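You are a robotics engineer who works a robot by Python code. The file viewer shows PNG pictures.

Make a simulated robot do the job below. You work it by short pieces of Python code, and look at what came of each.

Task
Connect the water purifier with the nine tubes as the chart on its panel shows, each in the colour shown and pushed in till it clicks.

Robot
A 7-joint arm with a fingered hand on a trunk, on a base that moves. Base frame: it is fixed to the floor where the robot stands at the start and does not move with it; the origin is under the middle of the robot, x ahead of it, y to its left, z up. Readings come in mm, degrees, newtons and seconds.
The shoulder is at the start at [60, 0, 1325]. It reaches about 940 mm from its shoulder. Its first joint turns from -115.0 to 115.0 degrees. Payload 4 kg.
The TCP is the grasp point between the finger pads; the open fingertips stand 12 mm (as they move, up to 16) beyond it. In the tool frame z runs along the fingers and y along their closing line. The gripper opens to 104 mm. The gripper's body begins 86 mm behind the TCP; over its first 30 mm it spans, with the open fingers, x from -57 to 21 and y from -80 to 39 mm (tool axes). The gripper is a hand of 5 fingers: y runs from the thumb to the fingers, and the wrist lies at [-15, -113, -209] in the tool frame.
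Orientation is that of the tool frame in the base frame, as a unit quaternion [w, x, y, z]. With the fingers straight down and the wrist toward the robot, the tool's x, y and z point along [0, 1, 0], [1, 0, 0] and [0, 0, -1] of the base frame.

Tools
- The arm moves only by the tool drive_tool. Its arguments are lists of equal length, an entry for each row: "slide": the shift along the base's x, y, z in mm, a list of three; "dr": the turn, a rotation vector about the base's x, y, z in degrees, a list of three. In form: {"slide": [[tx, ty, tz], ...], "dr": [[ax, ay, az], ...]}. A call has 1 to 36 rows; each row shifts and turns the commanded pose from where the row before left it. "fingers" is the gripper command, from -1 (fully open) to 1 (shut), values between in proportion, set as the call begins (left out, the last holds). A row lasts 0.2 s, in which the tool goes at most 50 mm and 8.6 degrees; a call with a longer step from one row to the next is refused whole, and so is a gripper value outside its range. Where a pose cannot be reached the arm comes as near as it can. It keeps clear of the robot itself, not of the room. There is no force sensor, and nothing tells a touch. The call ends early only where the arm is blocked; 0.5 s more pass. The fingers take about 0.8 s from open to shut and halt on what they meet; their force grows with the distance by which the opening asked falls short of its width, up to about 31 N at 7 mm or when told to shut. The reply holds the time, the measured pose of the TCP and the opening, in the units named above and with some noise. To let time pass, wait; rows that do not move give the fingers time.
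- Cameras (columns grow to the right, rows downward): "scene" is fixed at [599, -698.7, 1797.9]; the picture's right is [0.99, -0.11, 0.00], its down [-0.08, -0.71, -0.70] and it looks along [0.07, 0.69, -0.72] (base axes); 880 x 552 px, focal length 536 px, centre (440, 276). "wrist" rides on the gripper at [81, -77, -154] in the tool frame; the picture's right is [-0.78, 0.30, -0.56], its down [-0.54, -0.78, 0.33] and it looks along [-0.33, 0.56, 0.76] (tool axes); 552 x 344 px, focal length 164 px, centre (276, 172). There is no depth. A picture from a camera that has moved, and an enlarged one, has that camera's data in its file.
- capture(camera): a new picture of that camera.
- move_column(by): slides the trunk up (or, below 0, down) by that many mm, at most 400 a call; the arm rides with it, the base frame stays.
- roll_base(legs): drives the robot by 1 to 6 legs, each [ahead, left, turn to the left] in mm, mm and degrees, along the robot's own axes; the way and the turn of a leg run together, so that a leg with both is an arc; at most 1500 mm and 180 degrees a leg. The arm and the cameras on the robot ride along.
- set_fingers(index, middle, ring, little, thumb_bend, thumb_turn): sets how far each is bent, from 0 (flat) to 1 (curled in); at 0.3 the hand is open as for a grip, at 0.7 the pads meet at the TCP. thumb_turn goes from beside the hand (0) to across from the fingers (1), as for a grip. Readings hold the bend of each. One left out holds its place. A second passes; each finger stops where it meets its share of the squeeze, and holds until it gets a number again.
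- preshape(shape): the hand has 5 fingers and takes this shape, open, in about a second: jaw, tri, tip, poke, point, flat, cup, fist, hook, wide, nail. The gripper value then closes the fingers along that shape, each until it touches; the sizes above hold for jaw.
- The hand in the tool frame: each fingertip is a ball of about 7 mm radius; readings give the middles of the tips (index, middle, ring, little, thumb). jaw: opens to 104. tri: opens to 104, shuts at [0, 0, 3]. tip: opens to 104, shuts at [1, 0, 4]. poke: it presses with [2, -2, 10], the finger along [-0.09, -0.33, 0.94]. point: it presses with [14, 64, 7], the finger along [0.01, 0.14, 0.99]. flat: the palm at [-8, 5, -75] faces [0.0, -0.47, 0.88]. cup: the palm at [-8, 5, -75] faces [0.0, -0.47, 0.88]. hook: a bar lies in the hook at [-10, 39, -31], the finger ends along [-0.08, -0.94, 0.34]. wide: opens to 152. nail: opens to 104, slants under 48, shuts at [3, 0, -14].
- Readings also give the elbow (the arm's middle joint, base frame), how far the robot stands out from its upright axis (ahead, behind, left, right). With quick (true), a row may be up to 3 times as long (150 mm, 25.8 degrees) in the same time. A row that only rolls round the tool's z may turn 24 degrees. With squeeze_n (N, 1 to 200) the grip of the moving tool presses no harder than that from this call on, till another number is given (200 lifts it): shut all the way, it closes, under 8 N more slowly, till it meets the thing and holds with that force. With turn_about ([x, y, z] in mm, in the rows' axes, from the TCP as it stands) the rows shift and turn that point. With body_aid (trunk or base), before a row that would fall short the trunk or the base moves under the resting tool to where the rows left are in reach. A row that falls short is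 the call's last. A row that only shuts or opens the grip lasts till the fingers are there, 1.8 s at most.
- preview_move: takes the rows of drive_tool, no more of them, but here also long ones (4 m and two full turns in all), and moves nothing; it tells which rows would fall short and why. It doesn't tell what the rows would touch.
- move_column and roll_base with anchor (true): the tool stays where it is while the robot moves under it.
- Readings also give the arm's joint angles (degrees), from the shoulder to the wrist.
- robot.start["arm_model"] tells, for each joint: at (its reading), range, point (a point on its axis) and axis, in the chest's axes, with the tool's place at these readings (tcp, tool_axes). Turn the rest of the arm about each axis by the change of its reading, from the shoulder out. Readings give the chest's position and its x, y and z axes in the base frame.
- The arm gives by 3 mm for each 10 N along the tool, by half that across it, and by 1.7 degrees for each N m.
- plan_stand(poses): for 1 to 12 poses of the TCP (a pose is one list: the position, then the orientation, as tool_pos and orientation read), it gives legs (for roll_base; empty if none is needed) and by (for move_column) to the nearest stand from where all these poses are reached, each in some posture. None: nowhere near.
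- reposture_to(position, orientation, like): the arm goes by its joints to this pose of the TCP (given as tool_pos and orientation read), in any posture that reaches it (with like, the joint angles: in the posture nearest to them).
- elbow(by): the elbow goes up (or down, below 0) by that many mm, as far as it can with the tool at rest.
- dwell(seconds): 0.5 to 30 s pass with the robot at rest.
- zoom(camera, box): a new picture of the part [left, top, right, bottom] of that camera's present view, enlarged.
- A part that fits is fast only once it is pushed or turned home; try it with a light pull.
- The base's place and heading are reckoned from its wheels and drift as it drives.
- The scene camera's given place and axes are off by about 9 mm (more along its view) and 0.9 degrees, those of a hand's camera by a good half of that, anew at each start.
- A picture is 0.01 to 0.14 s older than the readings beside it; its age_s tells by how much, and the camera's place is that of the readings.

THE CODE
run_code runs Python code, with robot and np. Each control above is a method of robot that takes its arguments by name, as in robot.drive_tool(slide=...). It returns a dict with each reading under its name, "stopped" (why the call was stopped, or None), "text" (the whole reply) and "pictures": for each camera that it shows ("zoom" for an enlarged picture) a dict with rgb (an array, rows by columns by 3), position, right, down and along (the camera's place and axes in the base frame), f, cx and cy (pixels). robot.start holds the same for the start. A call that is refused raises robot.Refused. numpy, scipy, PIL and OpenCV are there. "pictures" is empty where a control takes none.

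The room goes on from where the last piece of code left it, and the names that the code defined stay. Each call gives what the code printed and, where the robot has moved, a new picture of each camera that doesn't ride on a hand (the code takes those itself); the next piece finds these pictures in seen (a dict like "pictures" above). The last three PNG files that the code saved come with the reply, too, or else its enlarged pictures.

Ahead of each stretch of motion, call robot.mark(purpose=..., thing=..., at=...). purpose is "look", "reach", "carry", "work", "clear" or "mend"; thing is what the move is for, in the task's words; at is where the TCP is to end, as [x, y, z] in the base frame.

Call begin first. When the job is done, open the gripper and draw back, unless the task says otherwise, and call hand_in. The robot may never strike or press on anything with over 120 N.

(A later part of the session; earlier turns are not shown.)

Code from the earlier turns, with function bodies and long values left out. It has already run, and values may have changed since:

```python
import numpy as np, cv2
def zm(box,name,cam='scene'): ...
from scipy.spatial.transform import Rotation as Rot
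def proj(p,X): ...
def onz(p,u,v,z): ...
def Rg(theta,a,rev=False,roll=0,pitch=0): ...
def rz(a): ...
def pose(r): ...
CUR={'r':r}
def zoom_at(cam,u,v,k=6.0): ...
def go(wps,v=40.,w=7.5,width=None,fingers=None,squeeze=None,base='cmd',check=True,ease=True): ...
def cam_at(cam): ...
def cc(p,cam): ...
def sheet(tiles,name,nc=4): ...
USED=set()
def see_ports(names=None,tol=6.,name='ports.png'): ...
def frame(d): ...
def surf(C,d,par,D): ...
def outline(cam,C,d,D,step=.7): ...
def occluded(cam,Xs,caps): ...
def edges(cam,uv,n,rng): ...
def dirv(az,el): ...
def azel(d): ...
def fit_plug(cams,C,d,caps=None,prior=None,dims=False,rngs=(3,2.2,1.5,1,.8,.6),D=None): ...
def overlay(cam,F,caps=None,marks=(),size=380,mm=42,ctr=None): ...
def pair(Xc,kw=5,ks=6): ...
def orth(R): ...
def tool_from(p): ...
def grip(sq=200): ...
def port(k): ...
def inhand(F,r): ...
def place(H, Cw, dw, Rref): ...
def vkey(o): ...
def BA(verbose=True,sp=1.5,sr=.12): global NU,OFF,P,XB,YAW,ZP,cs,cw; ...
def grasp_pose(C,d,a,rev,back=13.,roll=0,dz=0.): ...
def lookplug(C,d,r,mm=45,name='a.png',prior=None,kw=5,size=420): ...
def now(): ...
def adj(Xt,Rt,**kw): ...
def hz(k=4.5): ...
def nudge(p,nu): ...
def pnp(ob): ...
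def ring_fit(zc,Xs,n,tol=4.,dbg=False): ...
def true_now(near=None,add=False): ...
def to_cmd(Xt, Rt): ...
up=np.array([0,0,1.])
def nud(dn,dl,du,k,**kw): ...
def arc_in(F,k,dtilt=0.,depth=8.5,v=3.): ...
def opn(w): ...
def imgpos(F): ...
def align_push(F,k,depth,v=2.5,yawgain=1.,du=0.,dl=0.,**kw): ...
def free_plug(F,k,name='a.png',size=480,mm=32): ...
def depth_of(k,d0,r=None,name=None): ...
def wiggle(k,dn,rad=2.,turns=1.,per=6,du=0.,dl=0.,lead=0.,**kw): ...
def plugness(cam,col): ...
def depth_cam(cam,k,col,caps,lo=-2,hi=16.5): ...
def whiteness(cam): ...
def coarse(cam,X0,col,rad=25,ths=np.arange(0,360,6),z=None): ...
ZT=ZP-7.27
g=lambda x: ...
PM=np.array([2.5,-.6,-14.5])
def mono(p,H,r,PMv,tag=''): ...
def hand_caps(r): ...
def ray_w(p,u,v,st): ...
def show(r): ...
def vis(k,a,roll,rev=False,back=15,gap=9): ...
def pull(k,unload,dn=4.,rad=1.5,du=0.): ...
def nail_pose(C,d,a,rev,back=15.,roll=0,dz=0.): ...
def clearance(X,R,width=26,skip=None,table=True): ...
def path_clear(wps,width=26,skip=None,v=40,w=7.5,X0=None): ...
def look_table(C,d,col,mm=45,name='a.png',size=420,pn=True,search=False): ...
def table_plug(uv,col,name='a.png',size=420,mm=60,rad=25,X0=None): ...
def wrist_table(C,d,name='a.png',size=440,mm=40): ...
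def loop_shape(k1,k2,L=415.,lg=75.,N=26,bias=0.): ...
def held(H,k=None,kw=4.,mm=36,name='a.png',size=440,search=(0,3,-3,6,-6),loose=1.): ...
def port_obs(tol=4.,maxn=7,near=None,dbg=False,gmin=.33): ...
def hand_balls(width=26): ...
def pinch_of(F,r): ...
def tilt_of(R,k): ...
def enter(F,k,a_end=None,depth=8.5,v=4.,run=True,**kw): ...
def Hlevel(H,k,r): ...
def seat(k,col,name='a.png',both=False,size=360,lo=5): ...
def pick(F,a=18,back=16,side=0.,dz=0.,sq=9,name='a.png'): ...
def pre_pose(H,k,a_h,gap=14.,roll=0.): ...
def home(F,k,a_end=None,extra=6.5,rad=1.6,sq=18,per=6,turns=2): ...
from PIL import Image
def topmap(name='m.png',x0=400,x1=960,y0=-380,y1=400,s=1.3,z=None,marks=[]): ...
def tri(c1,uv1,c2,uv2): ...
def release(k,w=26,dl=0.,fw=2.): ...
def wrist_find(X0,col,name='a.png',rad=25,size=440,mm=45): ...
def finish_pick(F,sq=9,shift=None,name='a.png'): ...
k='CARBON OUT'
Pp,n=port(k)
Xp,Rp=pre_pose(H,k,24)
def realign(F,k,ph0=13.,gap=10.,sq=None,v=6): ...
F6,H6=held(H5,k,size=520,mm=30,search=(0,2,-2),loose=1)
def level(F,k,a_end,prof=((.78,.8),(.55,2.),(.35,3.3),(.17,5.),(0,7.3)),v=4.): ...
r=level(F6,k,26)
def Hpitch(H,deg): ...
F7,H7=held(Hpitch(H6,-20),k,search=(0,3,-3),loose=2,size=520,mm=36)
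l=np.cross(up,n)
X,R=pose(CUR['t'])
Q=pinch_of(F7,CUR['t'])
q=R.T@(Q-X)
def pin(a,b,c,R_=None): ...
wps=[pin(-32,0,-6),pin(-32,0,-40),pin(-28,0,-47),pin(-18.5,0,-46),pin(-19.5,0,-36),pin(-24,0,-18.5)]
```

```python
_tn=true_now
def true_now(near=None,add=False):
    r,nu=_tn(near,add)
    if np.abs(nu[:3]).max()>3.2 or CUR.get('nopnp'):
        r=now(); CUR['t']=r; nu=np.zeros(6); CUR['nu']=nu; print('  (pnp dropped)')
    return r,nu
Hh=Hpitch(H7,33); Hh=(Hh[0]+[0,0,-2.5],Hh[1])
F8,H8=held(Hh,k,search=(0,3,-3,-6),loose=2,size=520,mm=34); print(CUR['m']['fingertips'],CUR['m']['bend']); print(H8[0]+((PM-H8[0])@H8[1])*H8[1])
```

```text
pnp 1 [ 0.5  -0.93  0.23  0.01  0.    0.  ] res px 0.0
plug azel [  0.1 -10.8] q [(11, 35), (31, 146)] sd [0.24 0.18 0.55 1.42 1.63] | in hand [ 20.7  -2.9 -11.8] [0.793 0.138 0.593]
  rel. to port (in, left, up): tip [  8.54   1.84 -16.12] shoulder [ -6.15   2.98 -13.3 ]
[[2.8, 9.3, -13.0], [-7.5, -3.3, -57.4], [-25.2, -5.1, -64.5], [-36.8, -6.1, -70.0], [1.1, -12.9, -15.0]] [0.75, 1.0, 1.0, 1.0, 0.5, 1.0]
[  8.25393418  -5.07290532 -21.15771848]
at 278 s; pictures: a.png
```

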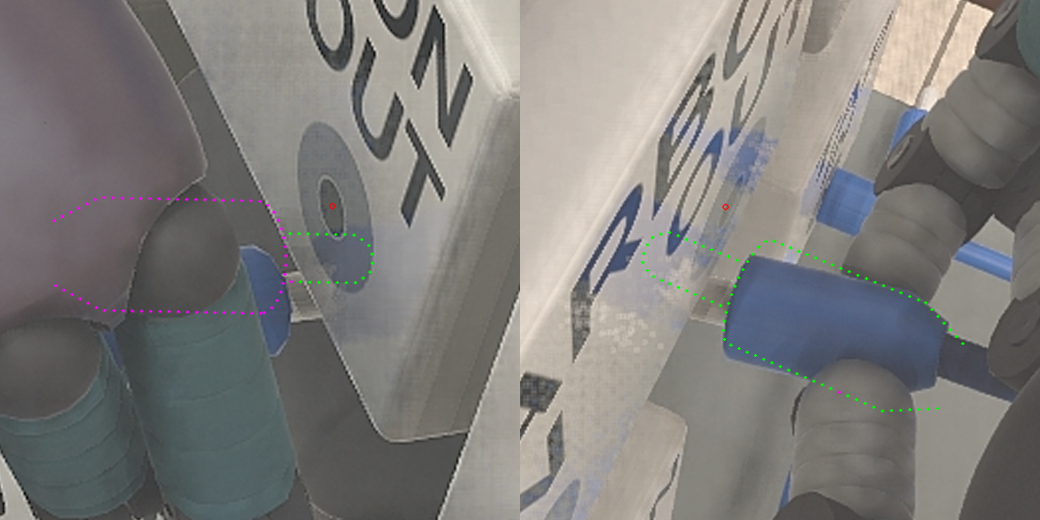

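```python
def multi(C0s,d0s,k,ctr,size=520,mm=34,name='a.png',sig=(2.5,.12),use_pnp=False):
    Pp,n=port(k); l=np.cross(up,n)
    if use_pnp: r,nu=true_now(near=Pp)
    else: r=now(); CUR['t']=r; nu=np.zeros(6)
    cams=pair(ctr,kw=4); cams[1]=nudge(cams[1],nu); caps=hand_caps(r); best=None
    for C0 in C0s:
        for d in d0s:
            F=fit_plug(cams,C0,d,caps,lambda C_,d_:np.r_[(C_-C0)/sig[0],(d_-d)/sig[1]],rngs=(2.,1.3,.8,.6)); F['s']=1.5*F['q'][0][0]+F['q'][1][0]
            if best is None or F['s']>best['s']: best=F
    F=best; F['cams']=cams; Hn=inhand(F,r); B=np.array([n,l,up])
    print('azel',np.round(azel(F['d']),1),F['q'],'in hand',Hn[0].round(1),Hn[1].round(3),'axis pt',(Hn[0]+((PM-Hn[0])@Hn[1])*Hn[1]).round(1)); print('tip',(B@(F['C']+15*F['d']-Pp)).round(2),'shoulder',(B@(F['C']-Pp)).round(2))
    Image.fromarray(np.hstack([overlay(c,F,caps,marks=[Pp],size=size,mm=mm,ctr=ctr) for c in cams])).save(name); return F,Hn
F8,H8=multi([Pp-5*n+b*l+c*up for b in (0,2.5) for c in (-21,-19)],[dirv(a,e) for a in (8,14) for e in (-3,4)],k,Pp-10*n-15*up)
```

```text
azel [15.5 -1.1] [(5, 35), (60, 129)] in hand [18.9 -1.4 -2.6] [ 0.885 -0.125  0.449] axis pt [  1.2   1.1 -11.5]
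tip [ 10.57   5.43 -22.97] shoulder [ -4.15   2.6  -22.68]
at 278 s; pictures: a.png
```

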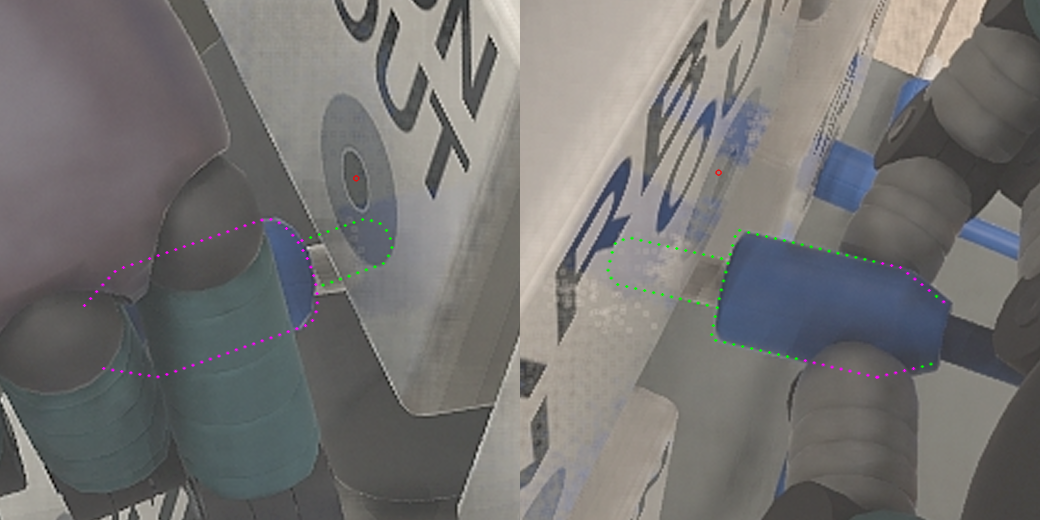

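```python
r=grip(22)
F8,H8=multi([F8['C']+b*l+c*up for b in (0,-1.5) for c in (0,1.5)],[dirv(a,e) for a in (8,14) for e in (-7,-1)],k,Pp-10*n-15*up)
```

```text
t 278.5 pos [ 904.6 -153.   981.4] w 2.9 q [-43, 82, -70, 83, 59, 30, 67]  
   tips [3.4, 8.8, -11.7] [2.1, -11.9, -14.8]
azel [12.1 -8.2] [(14, 34), (76, 126)] in hand [18.3 -1.1 -3.8] [ 0.827 -0.067  0.559] axis pt [  2.5   0.2 -14.5]
tip [  9.33   3.33 -24.25] shoulder [ -5.39   1.38 -22.11]
at 279 s; pictures: scene, a.png
```

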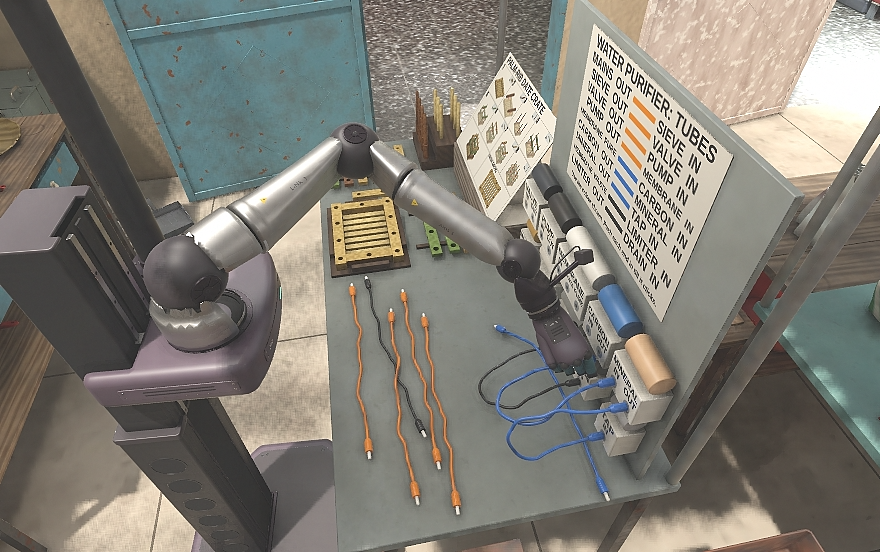

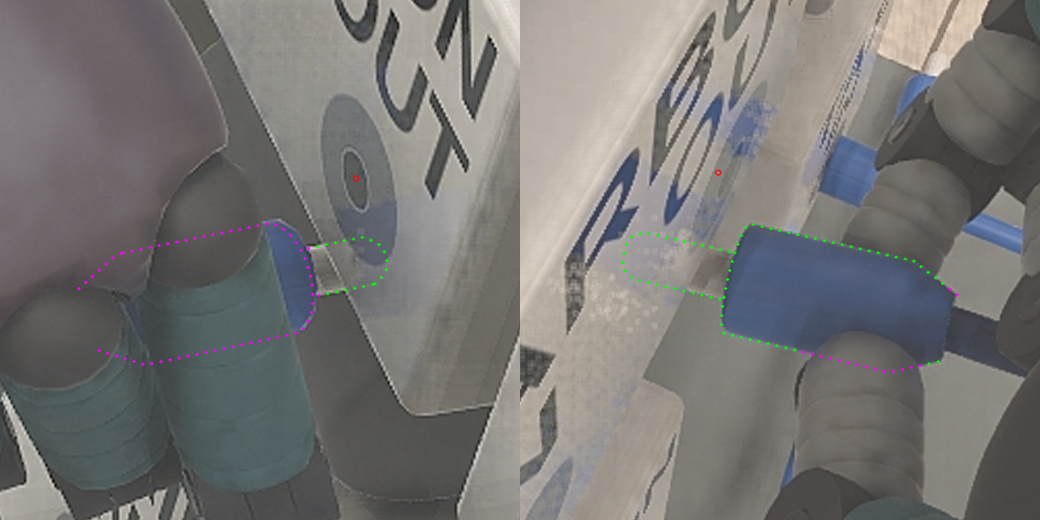

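```python
X,R=pose(CUR['t']); Q=pinch_of(F8,CUR['t']); q=R.T@(Q-X); print((Q-Pp)@np.array([n,l,up]).T)
R2=rz(np.radians(-5))@R
wps=[pin(-38,-1,-20),pin(-44,0,-12,R2),pin(-44,0,0,R2)]
robot.mark(purpose='mend',thing='blue tube back in front of CARBON OUT',at=wps[-1][0].round().tolist())
go(wps,v=10,check=False)
F5,H5=held(H8,k,size=520,mm=32,search=(0,3,-3),loose=2)
```

```text
[-24.12452922  -1.1011848  -19.38688665]
t 280.1 pos [ 884.1 -154.2 1000.8] w 2.3 q [-46, 82, -74, 86, 57, 34, 72]  
   err [ 0.8 -1.  -1.9] [-0.38  0.21  0.26] 6 rows
pnp 3 [ 0.72  0.53 -0.37 -0.01 -0.03 -0.02] res px 1.0
plug azel [10.5 -3.6] q [(51, 67), (101, 129)] sd [0.1  0.08 0.16 0.46 0.75] | in hand [20.4 -2.5 -6.5] [ 0.864 -0.124  0.488]
  rel. to port (in, left, up): tip [-8.93  4.83 -1.01] shoulder [-23.83   3.28  -0.08]
at 280 s; pictures: scene, a.png
```

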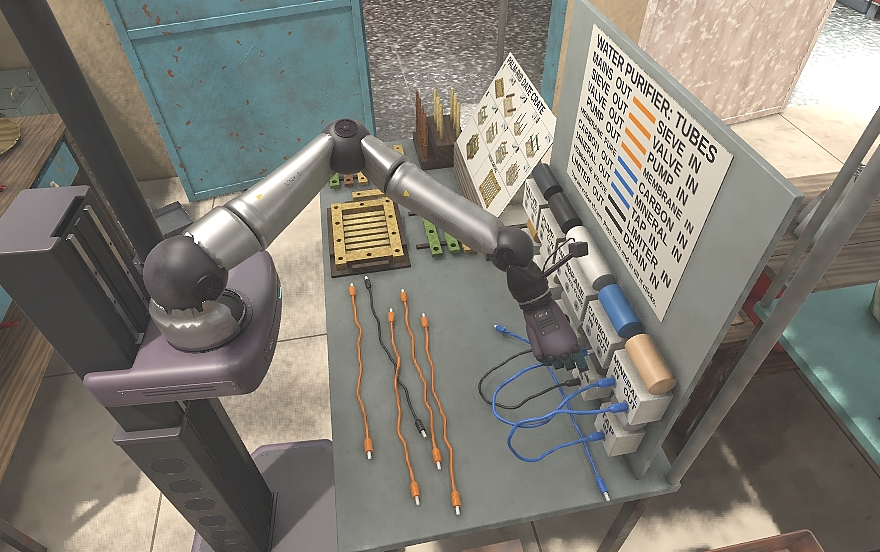

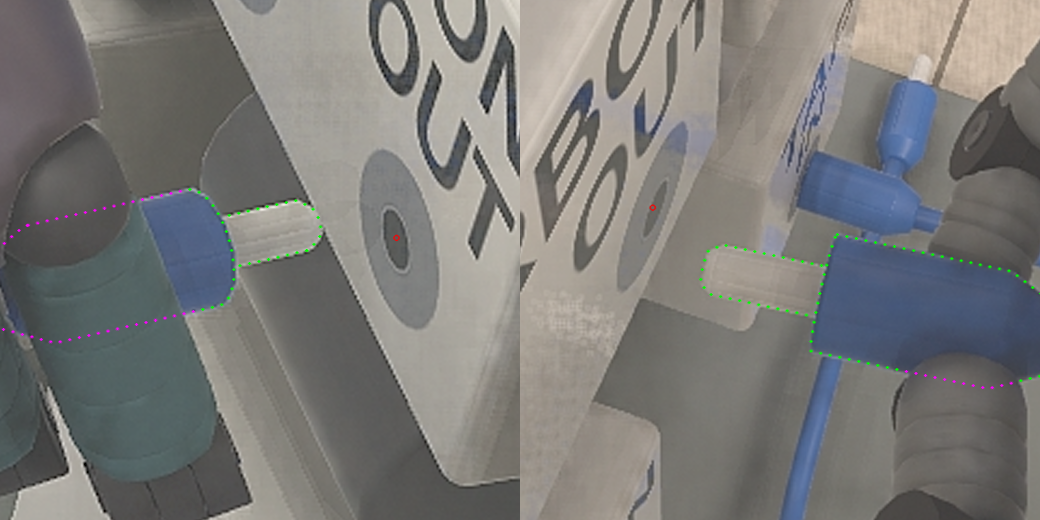

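```python
def enter2(F,k,a_end=None,depth=8.,v=4.,yawfix=0.):
    Pp,n=port(k); l=np.cross(up,n); X,R=pose(CUR['t']); Q=pinch_of(F,CUR['t']); T0=F['C']+15*F['d']; L=np.linalg.norm(T0-Q); az,ph=azel(F['d']); az-=azel(n)[0]; q=R.T@(Q-X); wps=[]
    dt=0 if a_end is None else a_end-tilt_of(R,k); gap=(T0-Pp)@n
    for s_,tin in ((1,max(gap+2,-5)),(1,-1.),(1,3.5),(.6,5.),(.25,6.5),(0,depth)):
        d=dirv(azel(n)[0]+az*s_,ph*s_); T=Pp+n*tin+(d/(d@n)-n)*np.clip(tin,0,3)*.85; Qt=T-L*d
        Rt=rz(np.radians(-az*yawfix*(1-s_)))@Rot.from_rotvec(-l*np.radians(dt*(1-s_))).as_matrix()@R; wps.append(to_cmd(Qt-Rt@q,Rt)); last=(Qt-Rt@q,Rt)
    print('clear at end',clearance(*last,14,skip=k),'home',clearance(last[0]+n*(14.4-depth+3),last[1],14,skip=k)[:2])
    return go(wps,v=v,w=3,check=False)
robot.mark(purpose='work',thing='push blue tube into CARBON OUT',at=(Xp+29*n).round().tolist())
r=enter2(F5,k,a_end=27)
F6,H6=held(Hlevel(H5,k,r),k,search=(0,3,-3),loose=1.5,size=520,mm=30)
```

```text
clear at end [(15.6, 'plug MINERAL IN', 'index'), (17.1, 'CARBON', 'thumb'), (19.5, 'MINERAL', 'index')] home [(7.7, 'CARBON', 'thumb'), (10.5, 'MINERAL', 'index')]
t 282.2 pos [ 900.5 -153.6 1000.5] w 2.8 q [-45, 83, -74, 83, 57, 34, 75]  
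   err [ 0.2 -0.5 -1.1] [-0.27  0.02  0.05] 7 rows
pnp 2 [ 0.72 -1.74 -1.6   0.    0.    0.01] res px 0.3
plug azel [5.7 0.8] q [(35, 71), (71, 124)] sd [0.14 0.09 0.17 0.72 1.15] | in hand [20.9 -1.6 -9.6] [ 0.895 -0.045  0.444]
  rel. to port (in, left, up): tip [ 6.91 -0.11  0.37] shoulder [-8.08 -0.4   0.15]
at 282 s; pictures: scene, a.png
```

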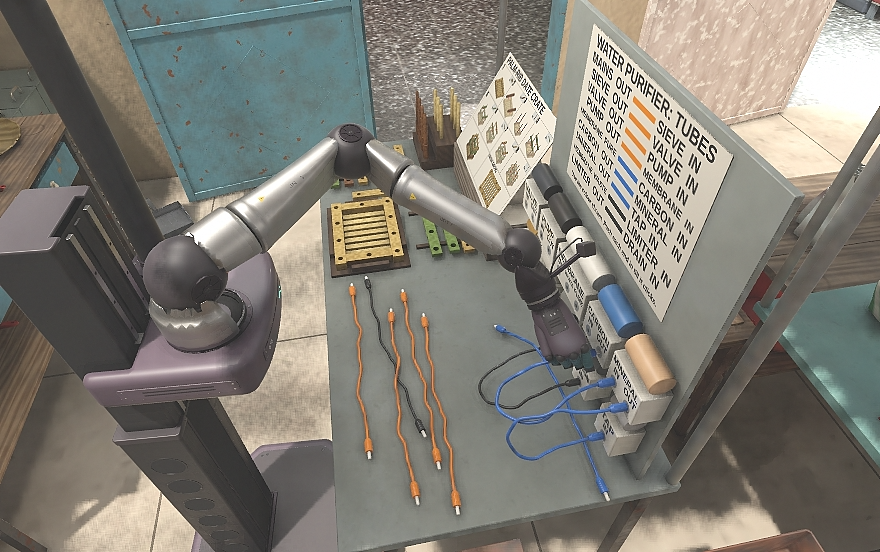

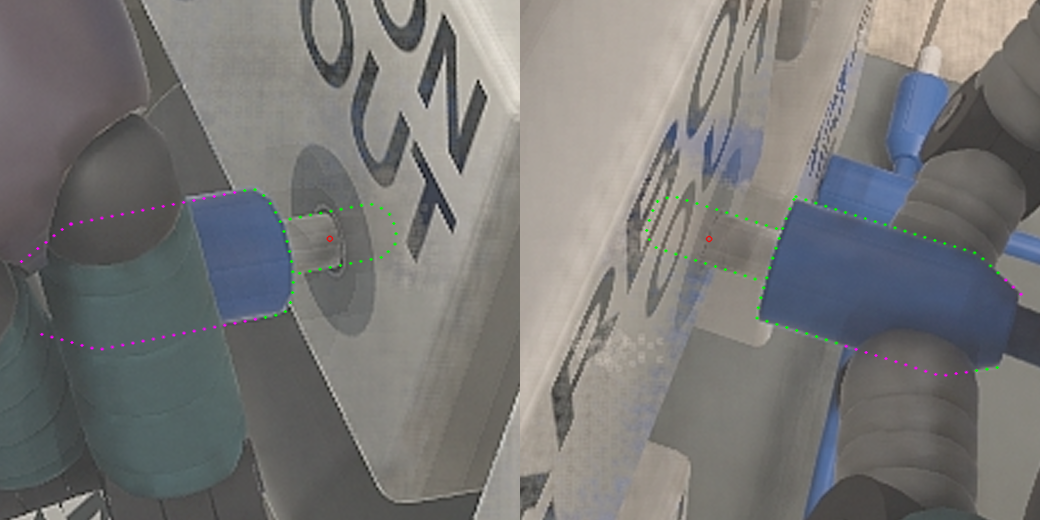

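```python
r=home(F6,k,a_end=29,sq=24,rad=1.3,extra=6); res=seat(k,'B',size=460)
```

```text
clear at home [(6.4, 'CARBON', 'thumb'), (9.5, 'MINERAL', 'index')]
t 285.5 w 3.6 lag n,l,u [-3.3 -2.2 -4. ] None
CARBON OUT depth scene 15.01 (0.49) wrist 14.19 (0.45)
at 285 s; pictures: scene, a.png
```

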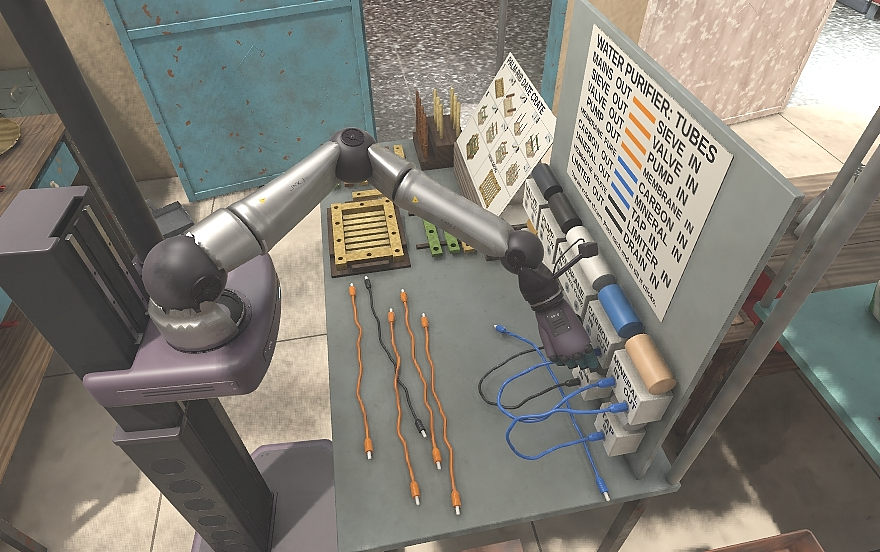

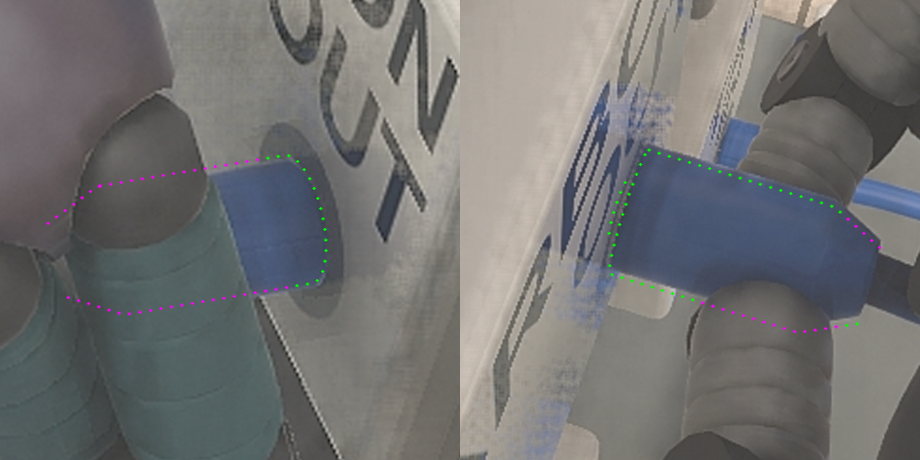

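```python
r=pull(k,4.5,4.,rad=1.,du=-1.5); res=seat(k,'B',size=460)
```

```text
t 287.3 w 2.4 lag n,l,u [ 2.5 -0.6 -2.4] None
CARBON OUT depth scene 14.74 (0.64) wrist 13.83 (0.50)
at 287 s; pictures: scene, a.png
```

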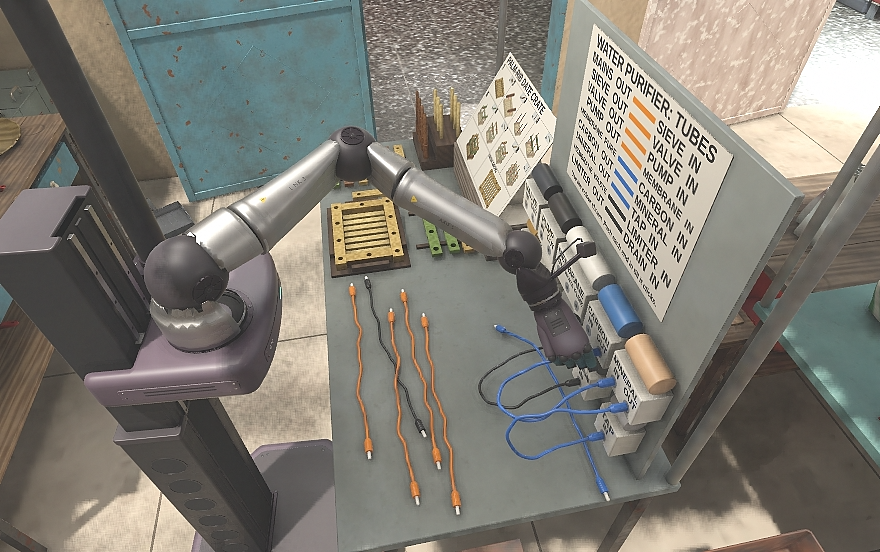

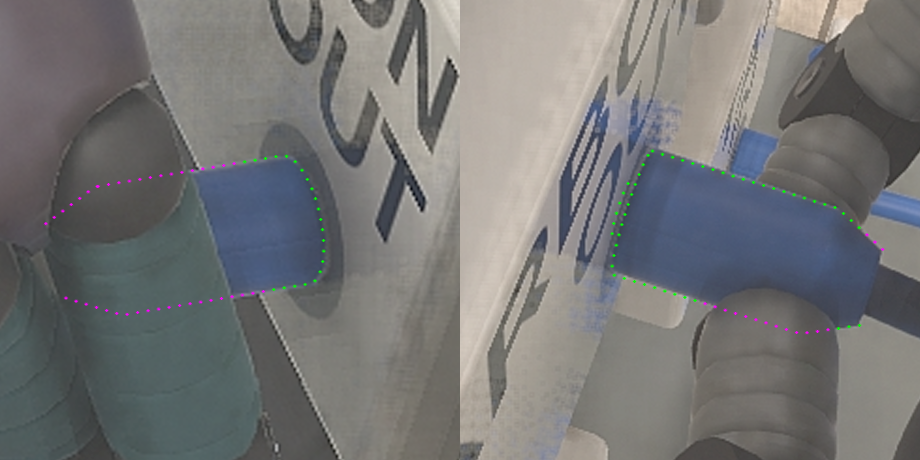

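```python
USED.add(k)
sc_=cam_at('scene'); cam=cc(zoom_at('scene',*proj(sc_,np.array([803,88,810.]))),'scene'); best=None
for az in (112,120,128):
    for el in (-15,-25,-35):
        d=dirv(az,el); T=onz(sc_,494.6,326.0,ZT+3); C=T-15*d
        F=fit_plug([cam],C,d,None,lambda C_,d_:np.r_[((C_+14*d_)[2]-ZT-3*np.sqrt(1-d_[2]**2))/.3,(d_-d)/.2],rngs=(2.5,1.8,1.2,.8,.6))
        if best is None or F['q'][0][0]>best['q'][0][0]: best=F
Ff=best; print(Ff['C'].round(1),np.round(azel(Ff['d']),1),Ff['q']); Image.fromarray(overlay(cam,Ff,size=460,mm=45)).save('a.png')
```

```text
[799.5  89.6 810. ] [114.8 -27.9] [(76, 110)]
at 287 s; pictures: a.png
```

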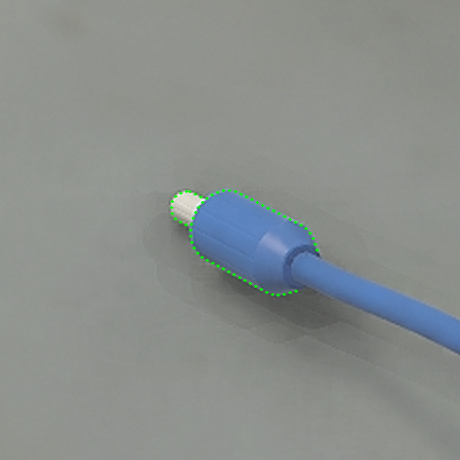

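```python
def air_pose(C,d,a,back=15.5,roll=-3,out=.7):
    R=Rg(azel(d)[0],a,False,roll); return C-d*back-R@(PM+[0,0,out]),R
Xg,Rgr=air_pose(Ff['C'],Ff['d'],-3); print(Xg,PM,clearance(Xg,Rgr))
w0=release(k,24,dl=1.,fw=2.)
robot.mark(purpose='reach',thing='blue tube (first end, for CARBON IN)',at=Xg.round().tolist())
wps=[w0,(np.array([825,-60,1025.]),Rg(40,20,False,0)),(np.array([803,55,915.]),Rg(98,3,False,-2)),(Xg+[0,0,30],Rgr)]
print(path_clear(wps,skip=k))
go(wps,v=36,width=26)
```

```text
[807.81259883  74.75796187 803.68215174] [  2.5  -0.6 -14.5] [(21.4, 'table', 'middle'), (51.3, 'SIEVE', 'index'), (55.9, 'LIMITER', 'palm')]
t 288.1 pos [ 906.8 -153.7  998.6] w 20.7 q [-45, 84, -74, 82, 58, 33, 76]  
   err [-1.  -2.9 -0.8] [-0.37  0.01  0.05] 1 rows
[(14.3, 'plug MINERAL IN', 'index', 0), (15.9, 'CARBON', 'thumb', 0), (18.3, 'MINERAL', 'index', 0), (50.6, 'SIEVE', 'index', 17)]
t 292.4 pos [808.1  73.2 831.8] w 26.1 q [-8, 68, 7, 92, -6, -20, -12]  
   err [ 0.3 -1.6 -1.9] [ 0.03 -0.14  0.54] 18 rows
at 292 s; pictures: scene
```

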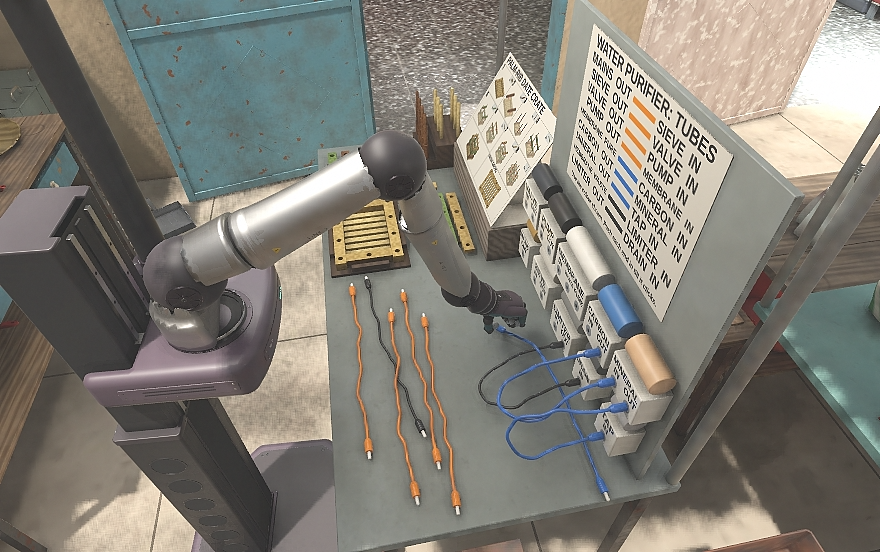

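```python
r=now(); CUR['t']=r; wc=cam_at('wrist'); camw=cc(zoom_at('wrist',*proj(wc,Ff['C']-5*Ff['d']),k=4),'wrist'); caps=hand_caps(r); best=None
for ds,dl_ in ((0,0),(-3,0),(3,0),(0,3),(0,-3)):
    d=Ff['d']; F=fit_plug([camw],Ff['C']+ds*d+dl_*np.cross(up,d),d,caps,lambda C_,d_:np.r_[((C_+14*d_)[2]-ZT-3*np.sqrt(1-d_[2]**2))/.6,(d_-d)/.04],rngs=(2.2,1.5,1,.6))
    if best is None or F['q'][0][0]>best['q'][0][0]: best=F
F2=best; print(F2['C'].round(1),np.round(azel(F2['d']),1),F2['q']); Image.fromarray(overlay(camw,F2,caps,size=460,mm=45)).save('a.png'); seat(k,'B',name='b.png')
```

```text
[799.6  91.4 809.9] [115.  -28.1] [(100, 141)]
CARBON OUT depth scene 14.87 (0.81) wrist nan (0.00)
at 292 s; pictures: a.png, b.png
```

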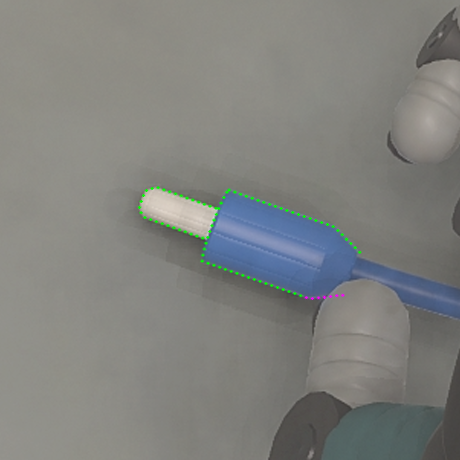

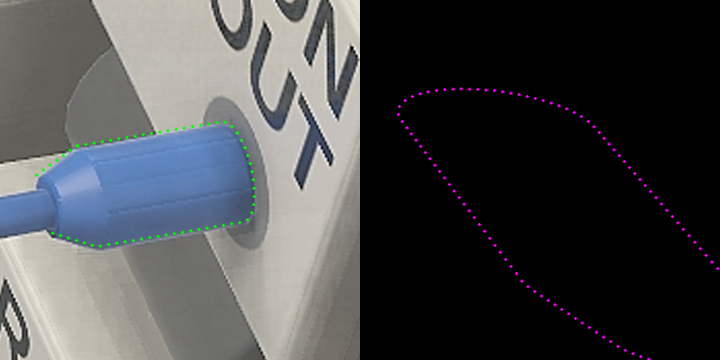

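```python
Xg,Rgr=air_pose(F2['C'],F2['d'],-3,back=15.5,out=0.); Xa,Ra=to_cmd(Xg,Rgr)
go([(Xa+[0,0,10],Ra),(Xa,Ra)],v=11,w=5)
def two(C,d,name='a.png',size=460,mm=40,sig=(2.,.05)):
    r=now(); CUR['t']=r; cams=pair(C-6*d,kw=4); caps=hand_caps(r); best=None
    for ds,dl_ in ((0,0),(-2,0),(2,0),(0,2.5),(0,-2.5)):
        C0=C+ds*d+dl_*np.cross(up,d); F=fit_plug(cams,C0,d,caps,lambda C_,d_:np.r_[(C_-C0)/sig[0],(d_-d)/sig[1]],rngs=(2.2,1.5,1,.6)); F['s']=F['q'][0][0]+F['q'][1][0]
        if best is None or F['s']>best['s']: best=F
    F=best; H=inhand(F,r); print(F['C'].round(1),np.round(azel(F['d']),1),F['q'],'in hand',H[0].round(1),H[1].round(3),'axis pt',(H[0]+((PM-H[0])@H[1])*H[1]).round(1),'back',((H[0]-PM)@H[1]).round(1))
    Image.fromarray(np.hstack([overlay(c,F,caps,size=size,mm=mm,ctr=C-8*d) for c in cams])).save(name); return F,H
F3,H=two(F2['C'],F2['d'])
```

```text
t 293.7 pos [808.1  75.4 803. ] w 26.1 q [-9, 72, 6, 90, -5, -21, -12]  
   err [ 0.5 -1.1 -1.3] [-0.19 -0.39  0.6 ] 5 rows
[799.8  90.5 808.4] [114.6 -27.9] [(30, 49), (111, 142)] in hand [16.  -1.  -7.9] [ 0.908 -0.02   0.419] axis pt [  2.4  -0.7 -14.2] back 15.0
at 294 s; pictures: scene, a.png
```

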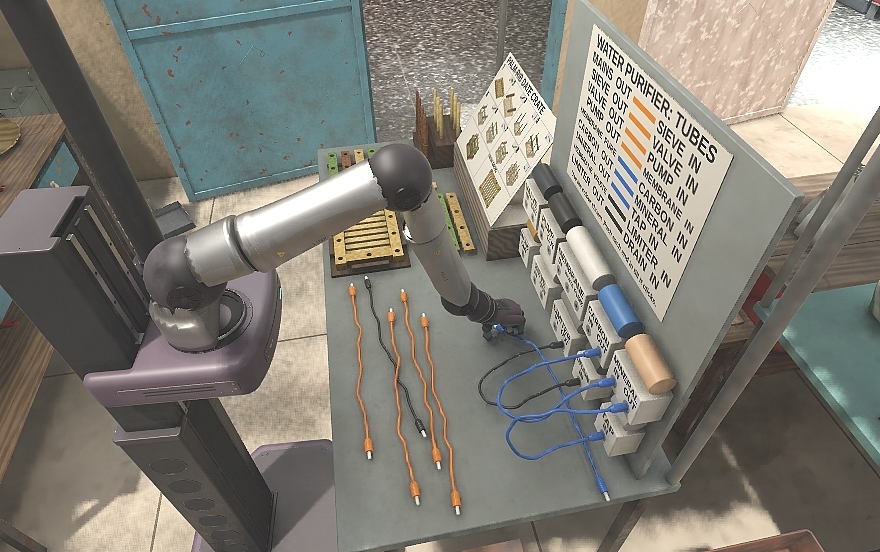

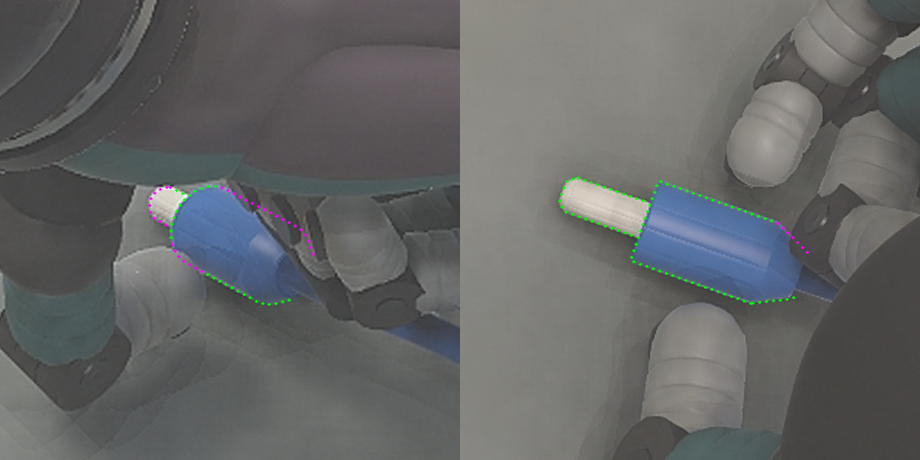

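```python
r=grip(18); F3,H=two(F3['C'],F3['d'])
```

```text
t 295.4 pos [808.2  75.4 803. ] w 8.5 q [-9, 72, 6, 90, -5, -21, -12]  
   tips [7.1, 10.4, -13.5] [1.9, -13.8, -15.4]
[798.1  90.5 807.1] [121.7 -28.8] [(11, 32), (83, 112)] in hand [16.8 -2.7 -6.7] [ 0.895 -0.129  0.427] axis pt [  2.1  -0.6 -13.8] back 16.4
at 297 s; pictures: scene, a.png
```

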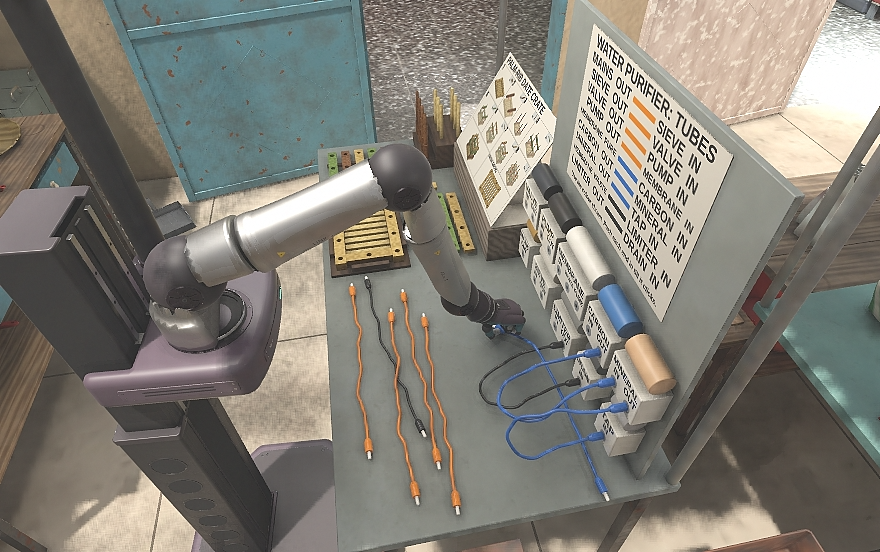

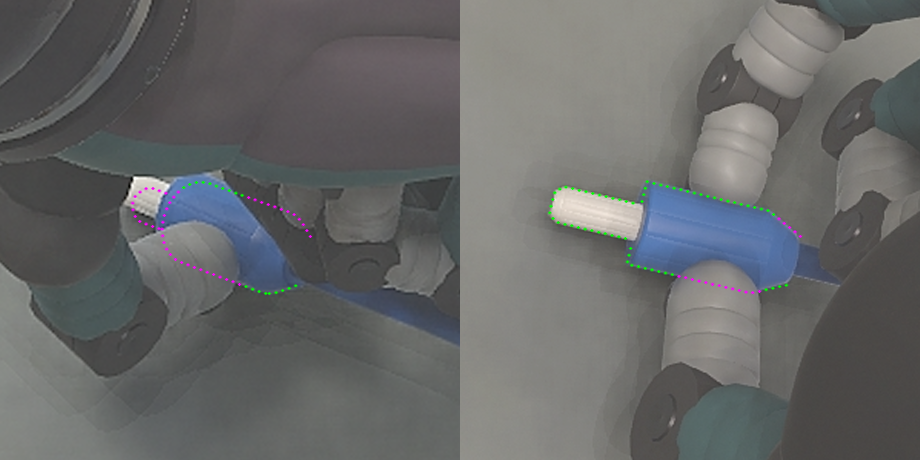

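```python
k='CARBON IN'; Pp,n=port(k); l=np.cross(up,n); Xp,Rp=pre_pose(H,k,26)
robot.mark(purpose='carry',thing='blue tube to CARBON IN',at=Xp.round().tolist())
Xc,Rc=CUR['cmd']
wps=[(Xc+[-2,4,18],Rc),(np.array([785,130,940.]),Rg(110,20,False,-2)),(np.array([772,170,1110.]),Rg(102,34,False,0))]
print(path_clear(wps,14))
go(wps,v=28)
zm([420,170,700,520],'b.png')
```

```text
[(31.9, 'table', 'middle', 0), (56.0, 'SIEVE', 'index', 0), (57.0, 'LIMITER', 'palm', 0), (64.2, 'MEMBRANE', 'palm', 3)]
t 300.0 pos [ 771.9  168.7 1109.2] w 7.2 q [21, 43, 48, 102, -2, 5, 8]  
   err [-0.1 -1.3 -0.8] [ 0.01 -0.21  0.07] 14 rows
at 301 s; pictures: scene, b.png
```

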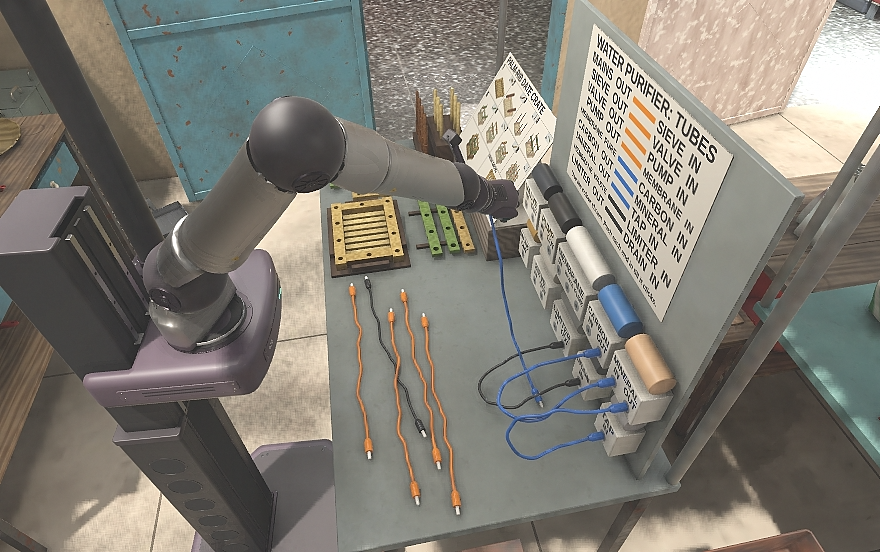

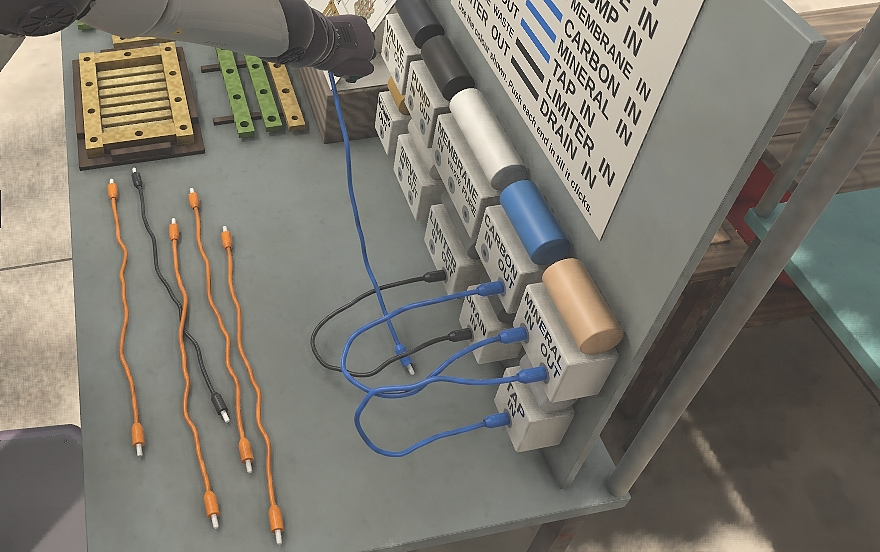

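```python
wps=[(np.array([785,225,1200.]),Rg(85,36,False,0)),(np.array([815,240,1240.]),Rg(52,32,False,0))]
print(path_clear(wps,14))
go(wps,v=24)
zm([420,120,700,470],'b.png')
```

```text
[(92.1, 'PUMP can', 'middle', 0), (99.0, 'table', 'index', 0), (100.0, 'VALVE can', 'index', 0), (104.7, 'panel', 'index', 8)]
t 303.3 pos [ 815.   238.5 1239.6] w 7.2 q [-70, 35, -47, 84, -7, 31, 90]  
   err [ 0.  -1.5 -0.4] [-0.48 -0.18  0.21] 11 rows
at 304 s; pictures: scene, b.png
```

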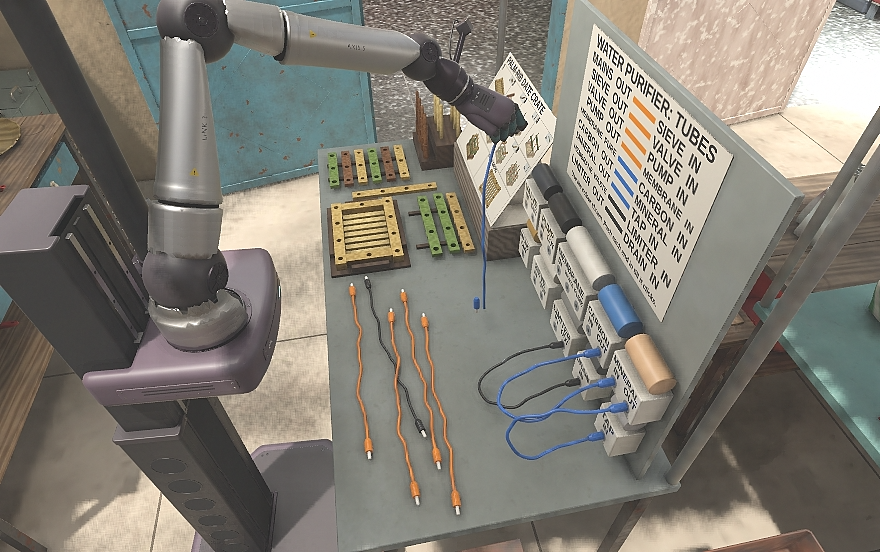

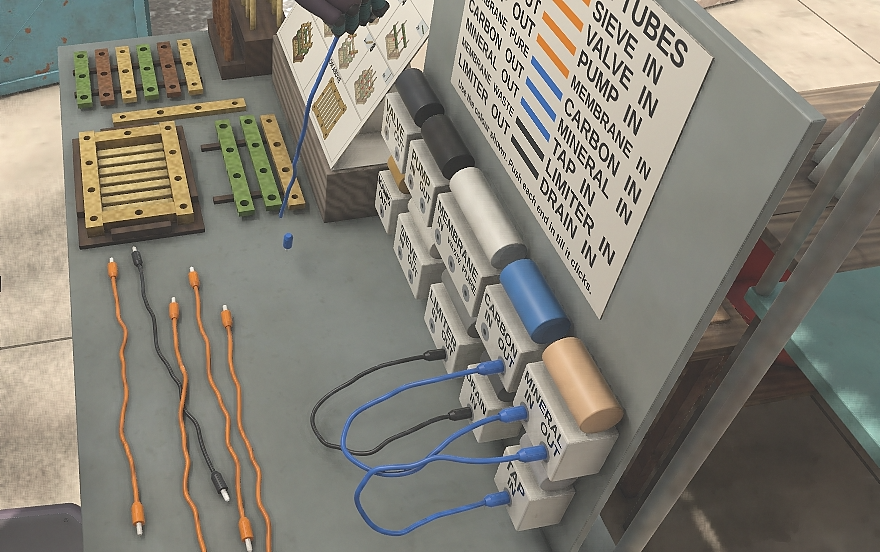

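```python
import time
ims=[]
for i in range(4):
    time.sleep(.55); p=robot.zoom(camera='scene',box=[400,180,640,330])['pictures']['zoom']; ims.append(np.array(Image.fromarray(p['rgb']).resize((440,276))))
Image.fromarray(np.vstack([np.hstack(ims[:2]),np.hstack(ims[2:])])).save('b.png')
F4,H4=held(H,None,size=400,loose=2)
```

```text
pnp 3 [-0.61 -0.68 -0.12 -0.02  0.01 -0.  ] res px 0.2
plug azel [54.4  4.6] q [(0, 0), (32, 119)] sd [1.08 0.75 2.76 1.78 3.82] | in hand [17.2 -3.9 -7.1] [ 0.889 -0.035  0.457]
at 309 s; pictures: b.png, a.png
```

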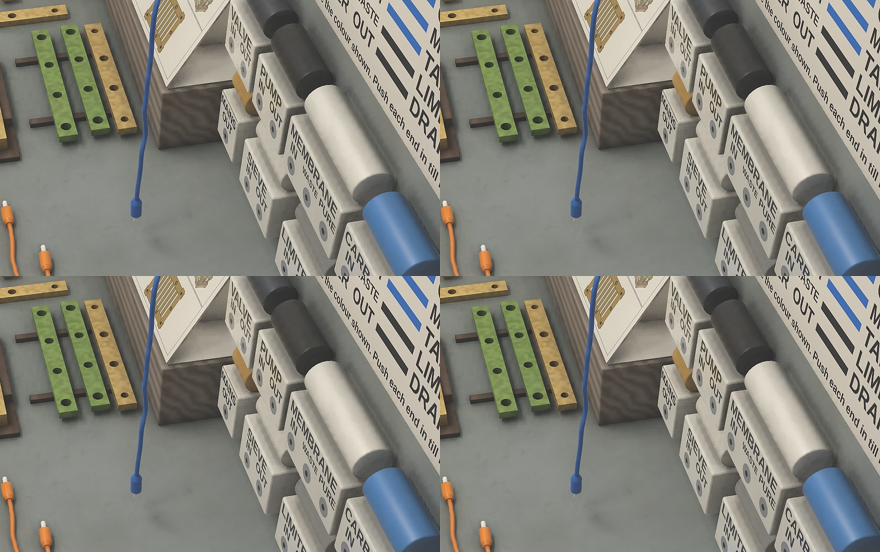

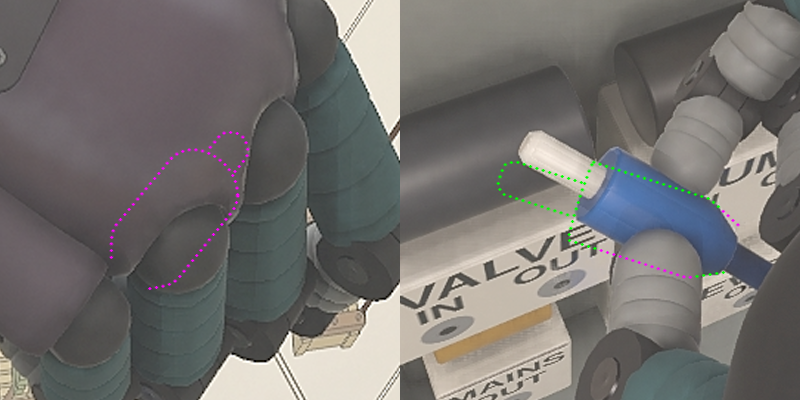

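```python
def held2(k=None,back=16.,pitches=(20,10,0),yaws=(0.,.08,-.08),zs=(-13.,),name='a.png',size=460,mm=34,pnp_=True):
    Pp,n=port(k) if k else (None,None)
    if pnp_: r,nu=true_now(near=Pp)
    else: r=now(); CUR['t']=r; nu=np.zeros(6)
    X,R=pose(r); C0=X+R@(np.array([2.3,-.6,-13])+back*np.array([.97,0,.24]))
    ctr=C0-3*R[:,0] if k is None or np.linalg.norm(Pp-C0)>45 else (C0-10*R[:,0]+Pp)/2
    cams=pair(ctr,kw=4); cams[1]=nudge(cams[1],nu); caps=hand_caps(r); res=[]
    for z_ in zs:
      for p_ in pitches:
        for y_ in yaws:
            dh=np.array([np.cos(np.radians(p_)),y_,np.sin(np.radians(p_))]); dh/=np.linalg.norm(dh); d=R@dh; Q=X+R@np.array([2.3,-.6,z_]); C=Q+back*d
            def pr(C_,d_,Q=Q,d=d,C=C): e=C_-Q; e=e-(e@d_)*d_; return np.r_[e/1.5,(C_-C)/5,(d_-d)/.15]
            F=fit_plug(cams,C,d,caps,pr,rngs=(3,2.,1.3,.8,.6)); F['s']=1.5*F['q'][0][0]+F['q'][1][0]; res.append(F)
    F=max(res,key=lambda F:F['s']); F['cams']=cams; F['caps']=caps; Hn=inhand(F,r)
    print('azel',np.round(azel(F['d']),1),F['q'],'in hand',Hn[0].round(1),Hn[1].round(3),'pitch',np.degrees(np.arctan2(Hn[1][2],Hn[1][0])).round(1),'axis pt',(Hn[0]+((PM-Hn[0])@Hn[1])*Hn[1]).round(1),'back',((Hn[0]-PM)@Hn[1]).round(1))
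    if k:
        B=np.array([n,np.cross(up,n),up]); print('  rel. to port: tip',(B@(F['C']+15*F['d']-Pp)).round(2),'shoulder',(B@(F['C']-Pp)).round(2))
    if name: Image.fromarray(np.hstack([overlay(c,F,caps,marks=[Pp] if k else [],size=size,mm=mm,ctr=ctr) for c in cams])).save(name)
    return F,Hn
t0=time.time(); F4,H4=held2(None); print(time.time()-t0, CUR['m']['fingertips'][0])
sc_=cam_at('scene'); print([onz(sc_,400+136*240/440,180+218*240/440,z).round() for z in (805,820,840)])
```

```text
pnp 3 [-0.64 -0.65 -0.04 -0.02  0.01 -0.  ] res px 0.2
azel [53.6 29. ] [(0, 0), (75, 103)] in hand [ 17.7  -1.8 -12. ] [ 0.999 -0.016  0.048] pitch 2.8 axis pt [  2.4  -1.5 -12.7] back 15.3
10.498735904693604 [2.5, 10.5, -13.2]
[array([758., 192., 805.]), array([756., 178., 820.]), array([752., 160., 840.])]
at 309 s; pictures: a.png
```

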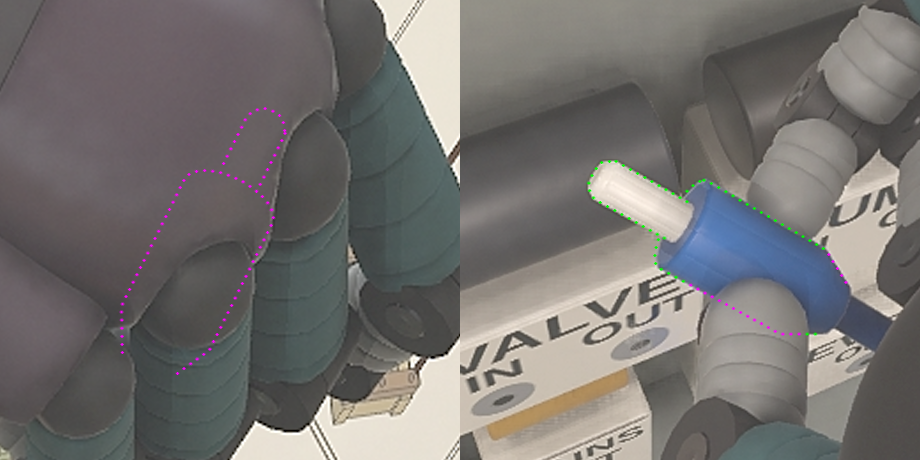

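```python
H=H4; Xp,Rp=pre_pose(H,k,18.5)
wps=[(np.array([830,215,1203.]),Rg(36,26,False,0)),(np.array([845,80,1155.]),Rg(16,22,False,0)),(np.array([858,-65,1060.]),Rg(6,19,False,0)),(Xp-8*n+3*up,Rp),(Xp,Rp)]
print(Xp,path_clear(wps,14))
go(wps,v=32)
F5,H5=held(H,k,size=520,mm=32,loose=2)
```

```text
[ 878.83020201 -104.95563725  994.18962078] [(11.4, 'plug CARBON OUT', 'index', 13), (33.7, 'MEMBRANE', 'thumb', 13), (34.6, 'CARBON', 'thumb', 13), (55.4, 'CARBON can', 'index', 10)]
t 312.5 pos [ 878.8 -105.   992.2] w 7.2 q [-39, 66, -48, 80, 4, 35, 106]  
   err [-0. -0. -2.] [-0.34  0.29  0.36] 17 rows
pnp 1 [-0.86  0.39 -0.12 -0.01  0.   -0.  ] res px 0.0
plug azel [ 8.1 12.5] q [(15, 22), (71, 102)] sd [0.12 0.18 0.35 0.83 1.49] | in hand [ 17.   -2.4 -11. ] [ 0.993 -0.069  0.101]
  rel. to port (in, left, up): tip [-14.06   2.89  -3.34] shoulder [-28.67   1.98  -6.59]
at 313 s; pictures: scene, a.png
```

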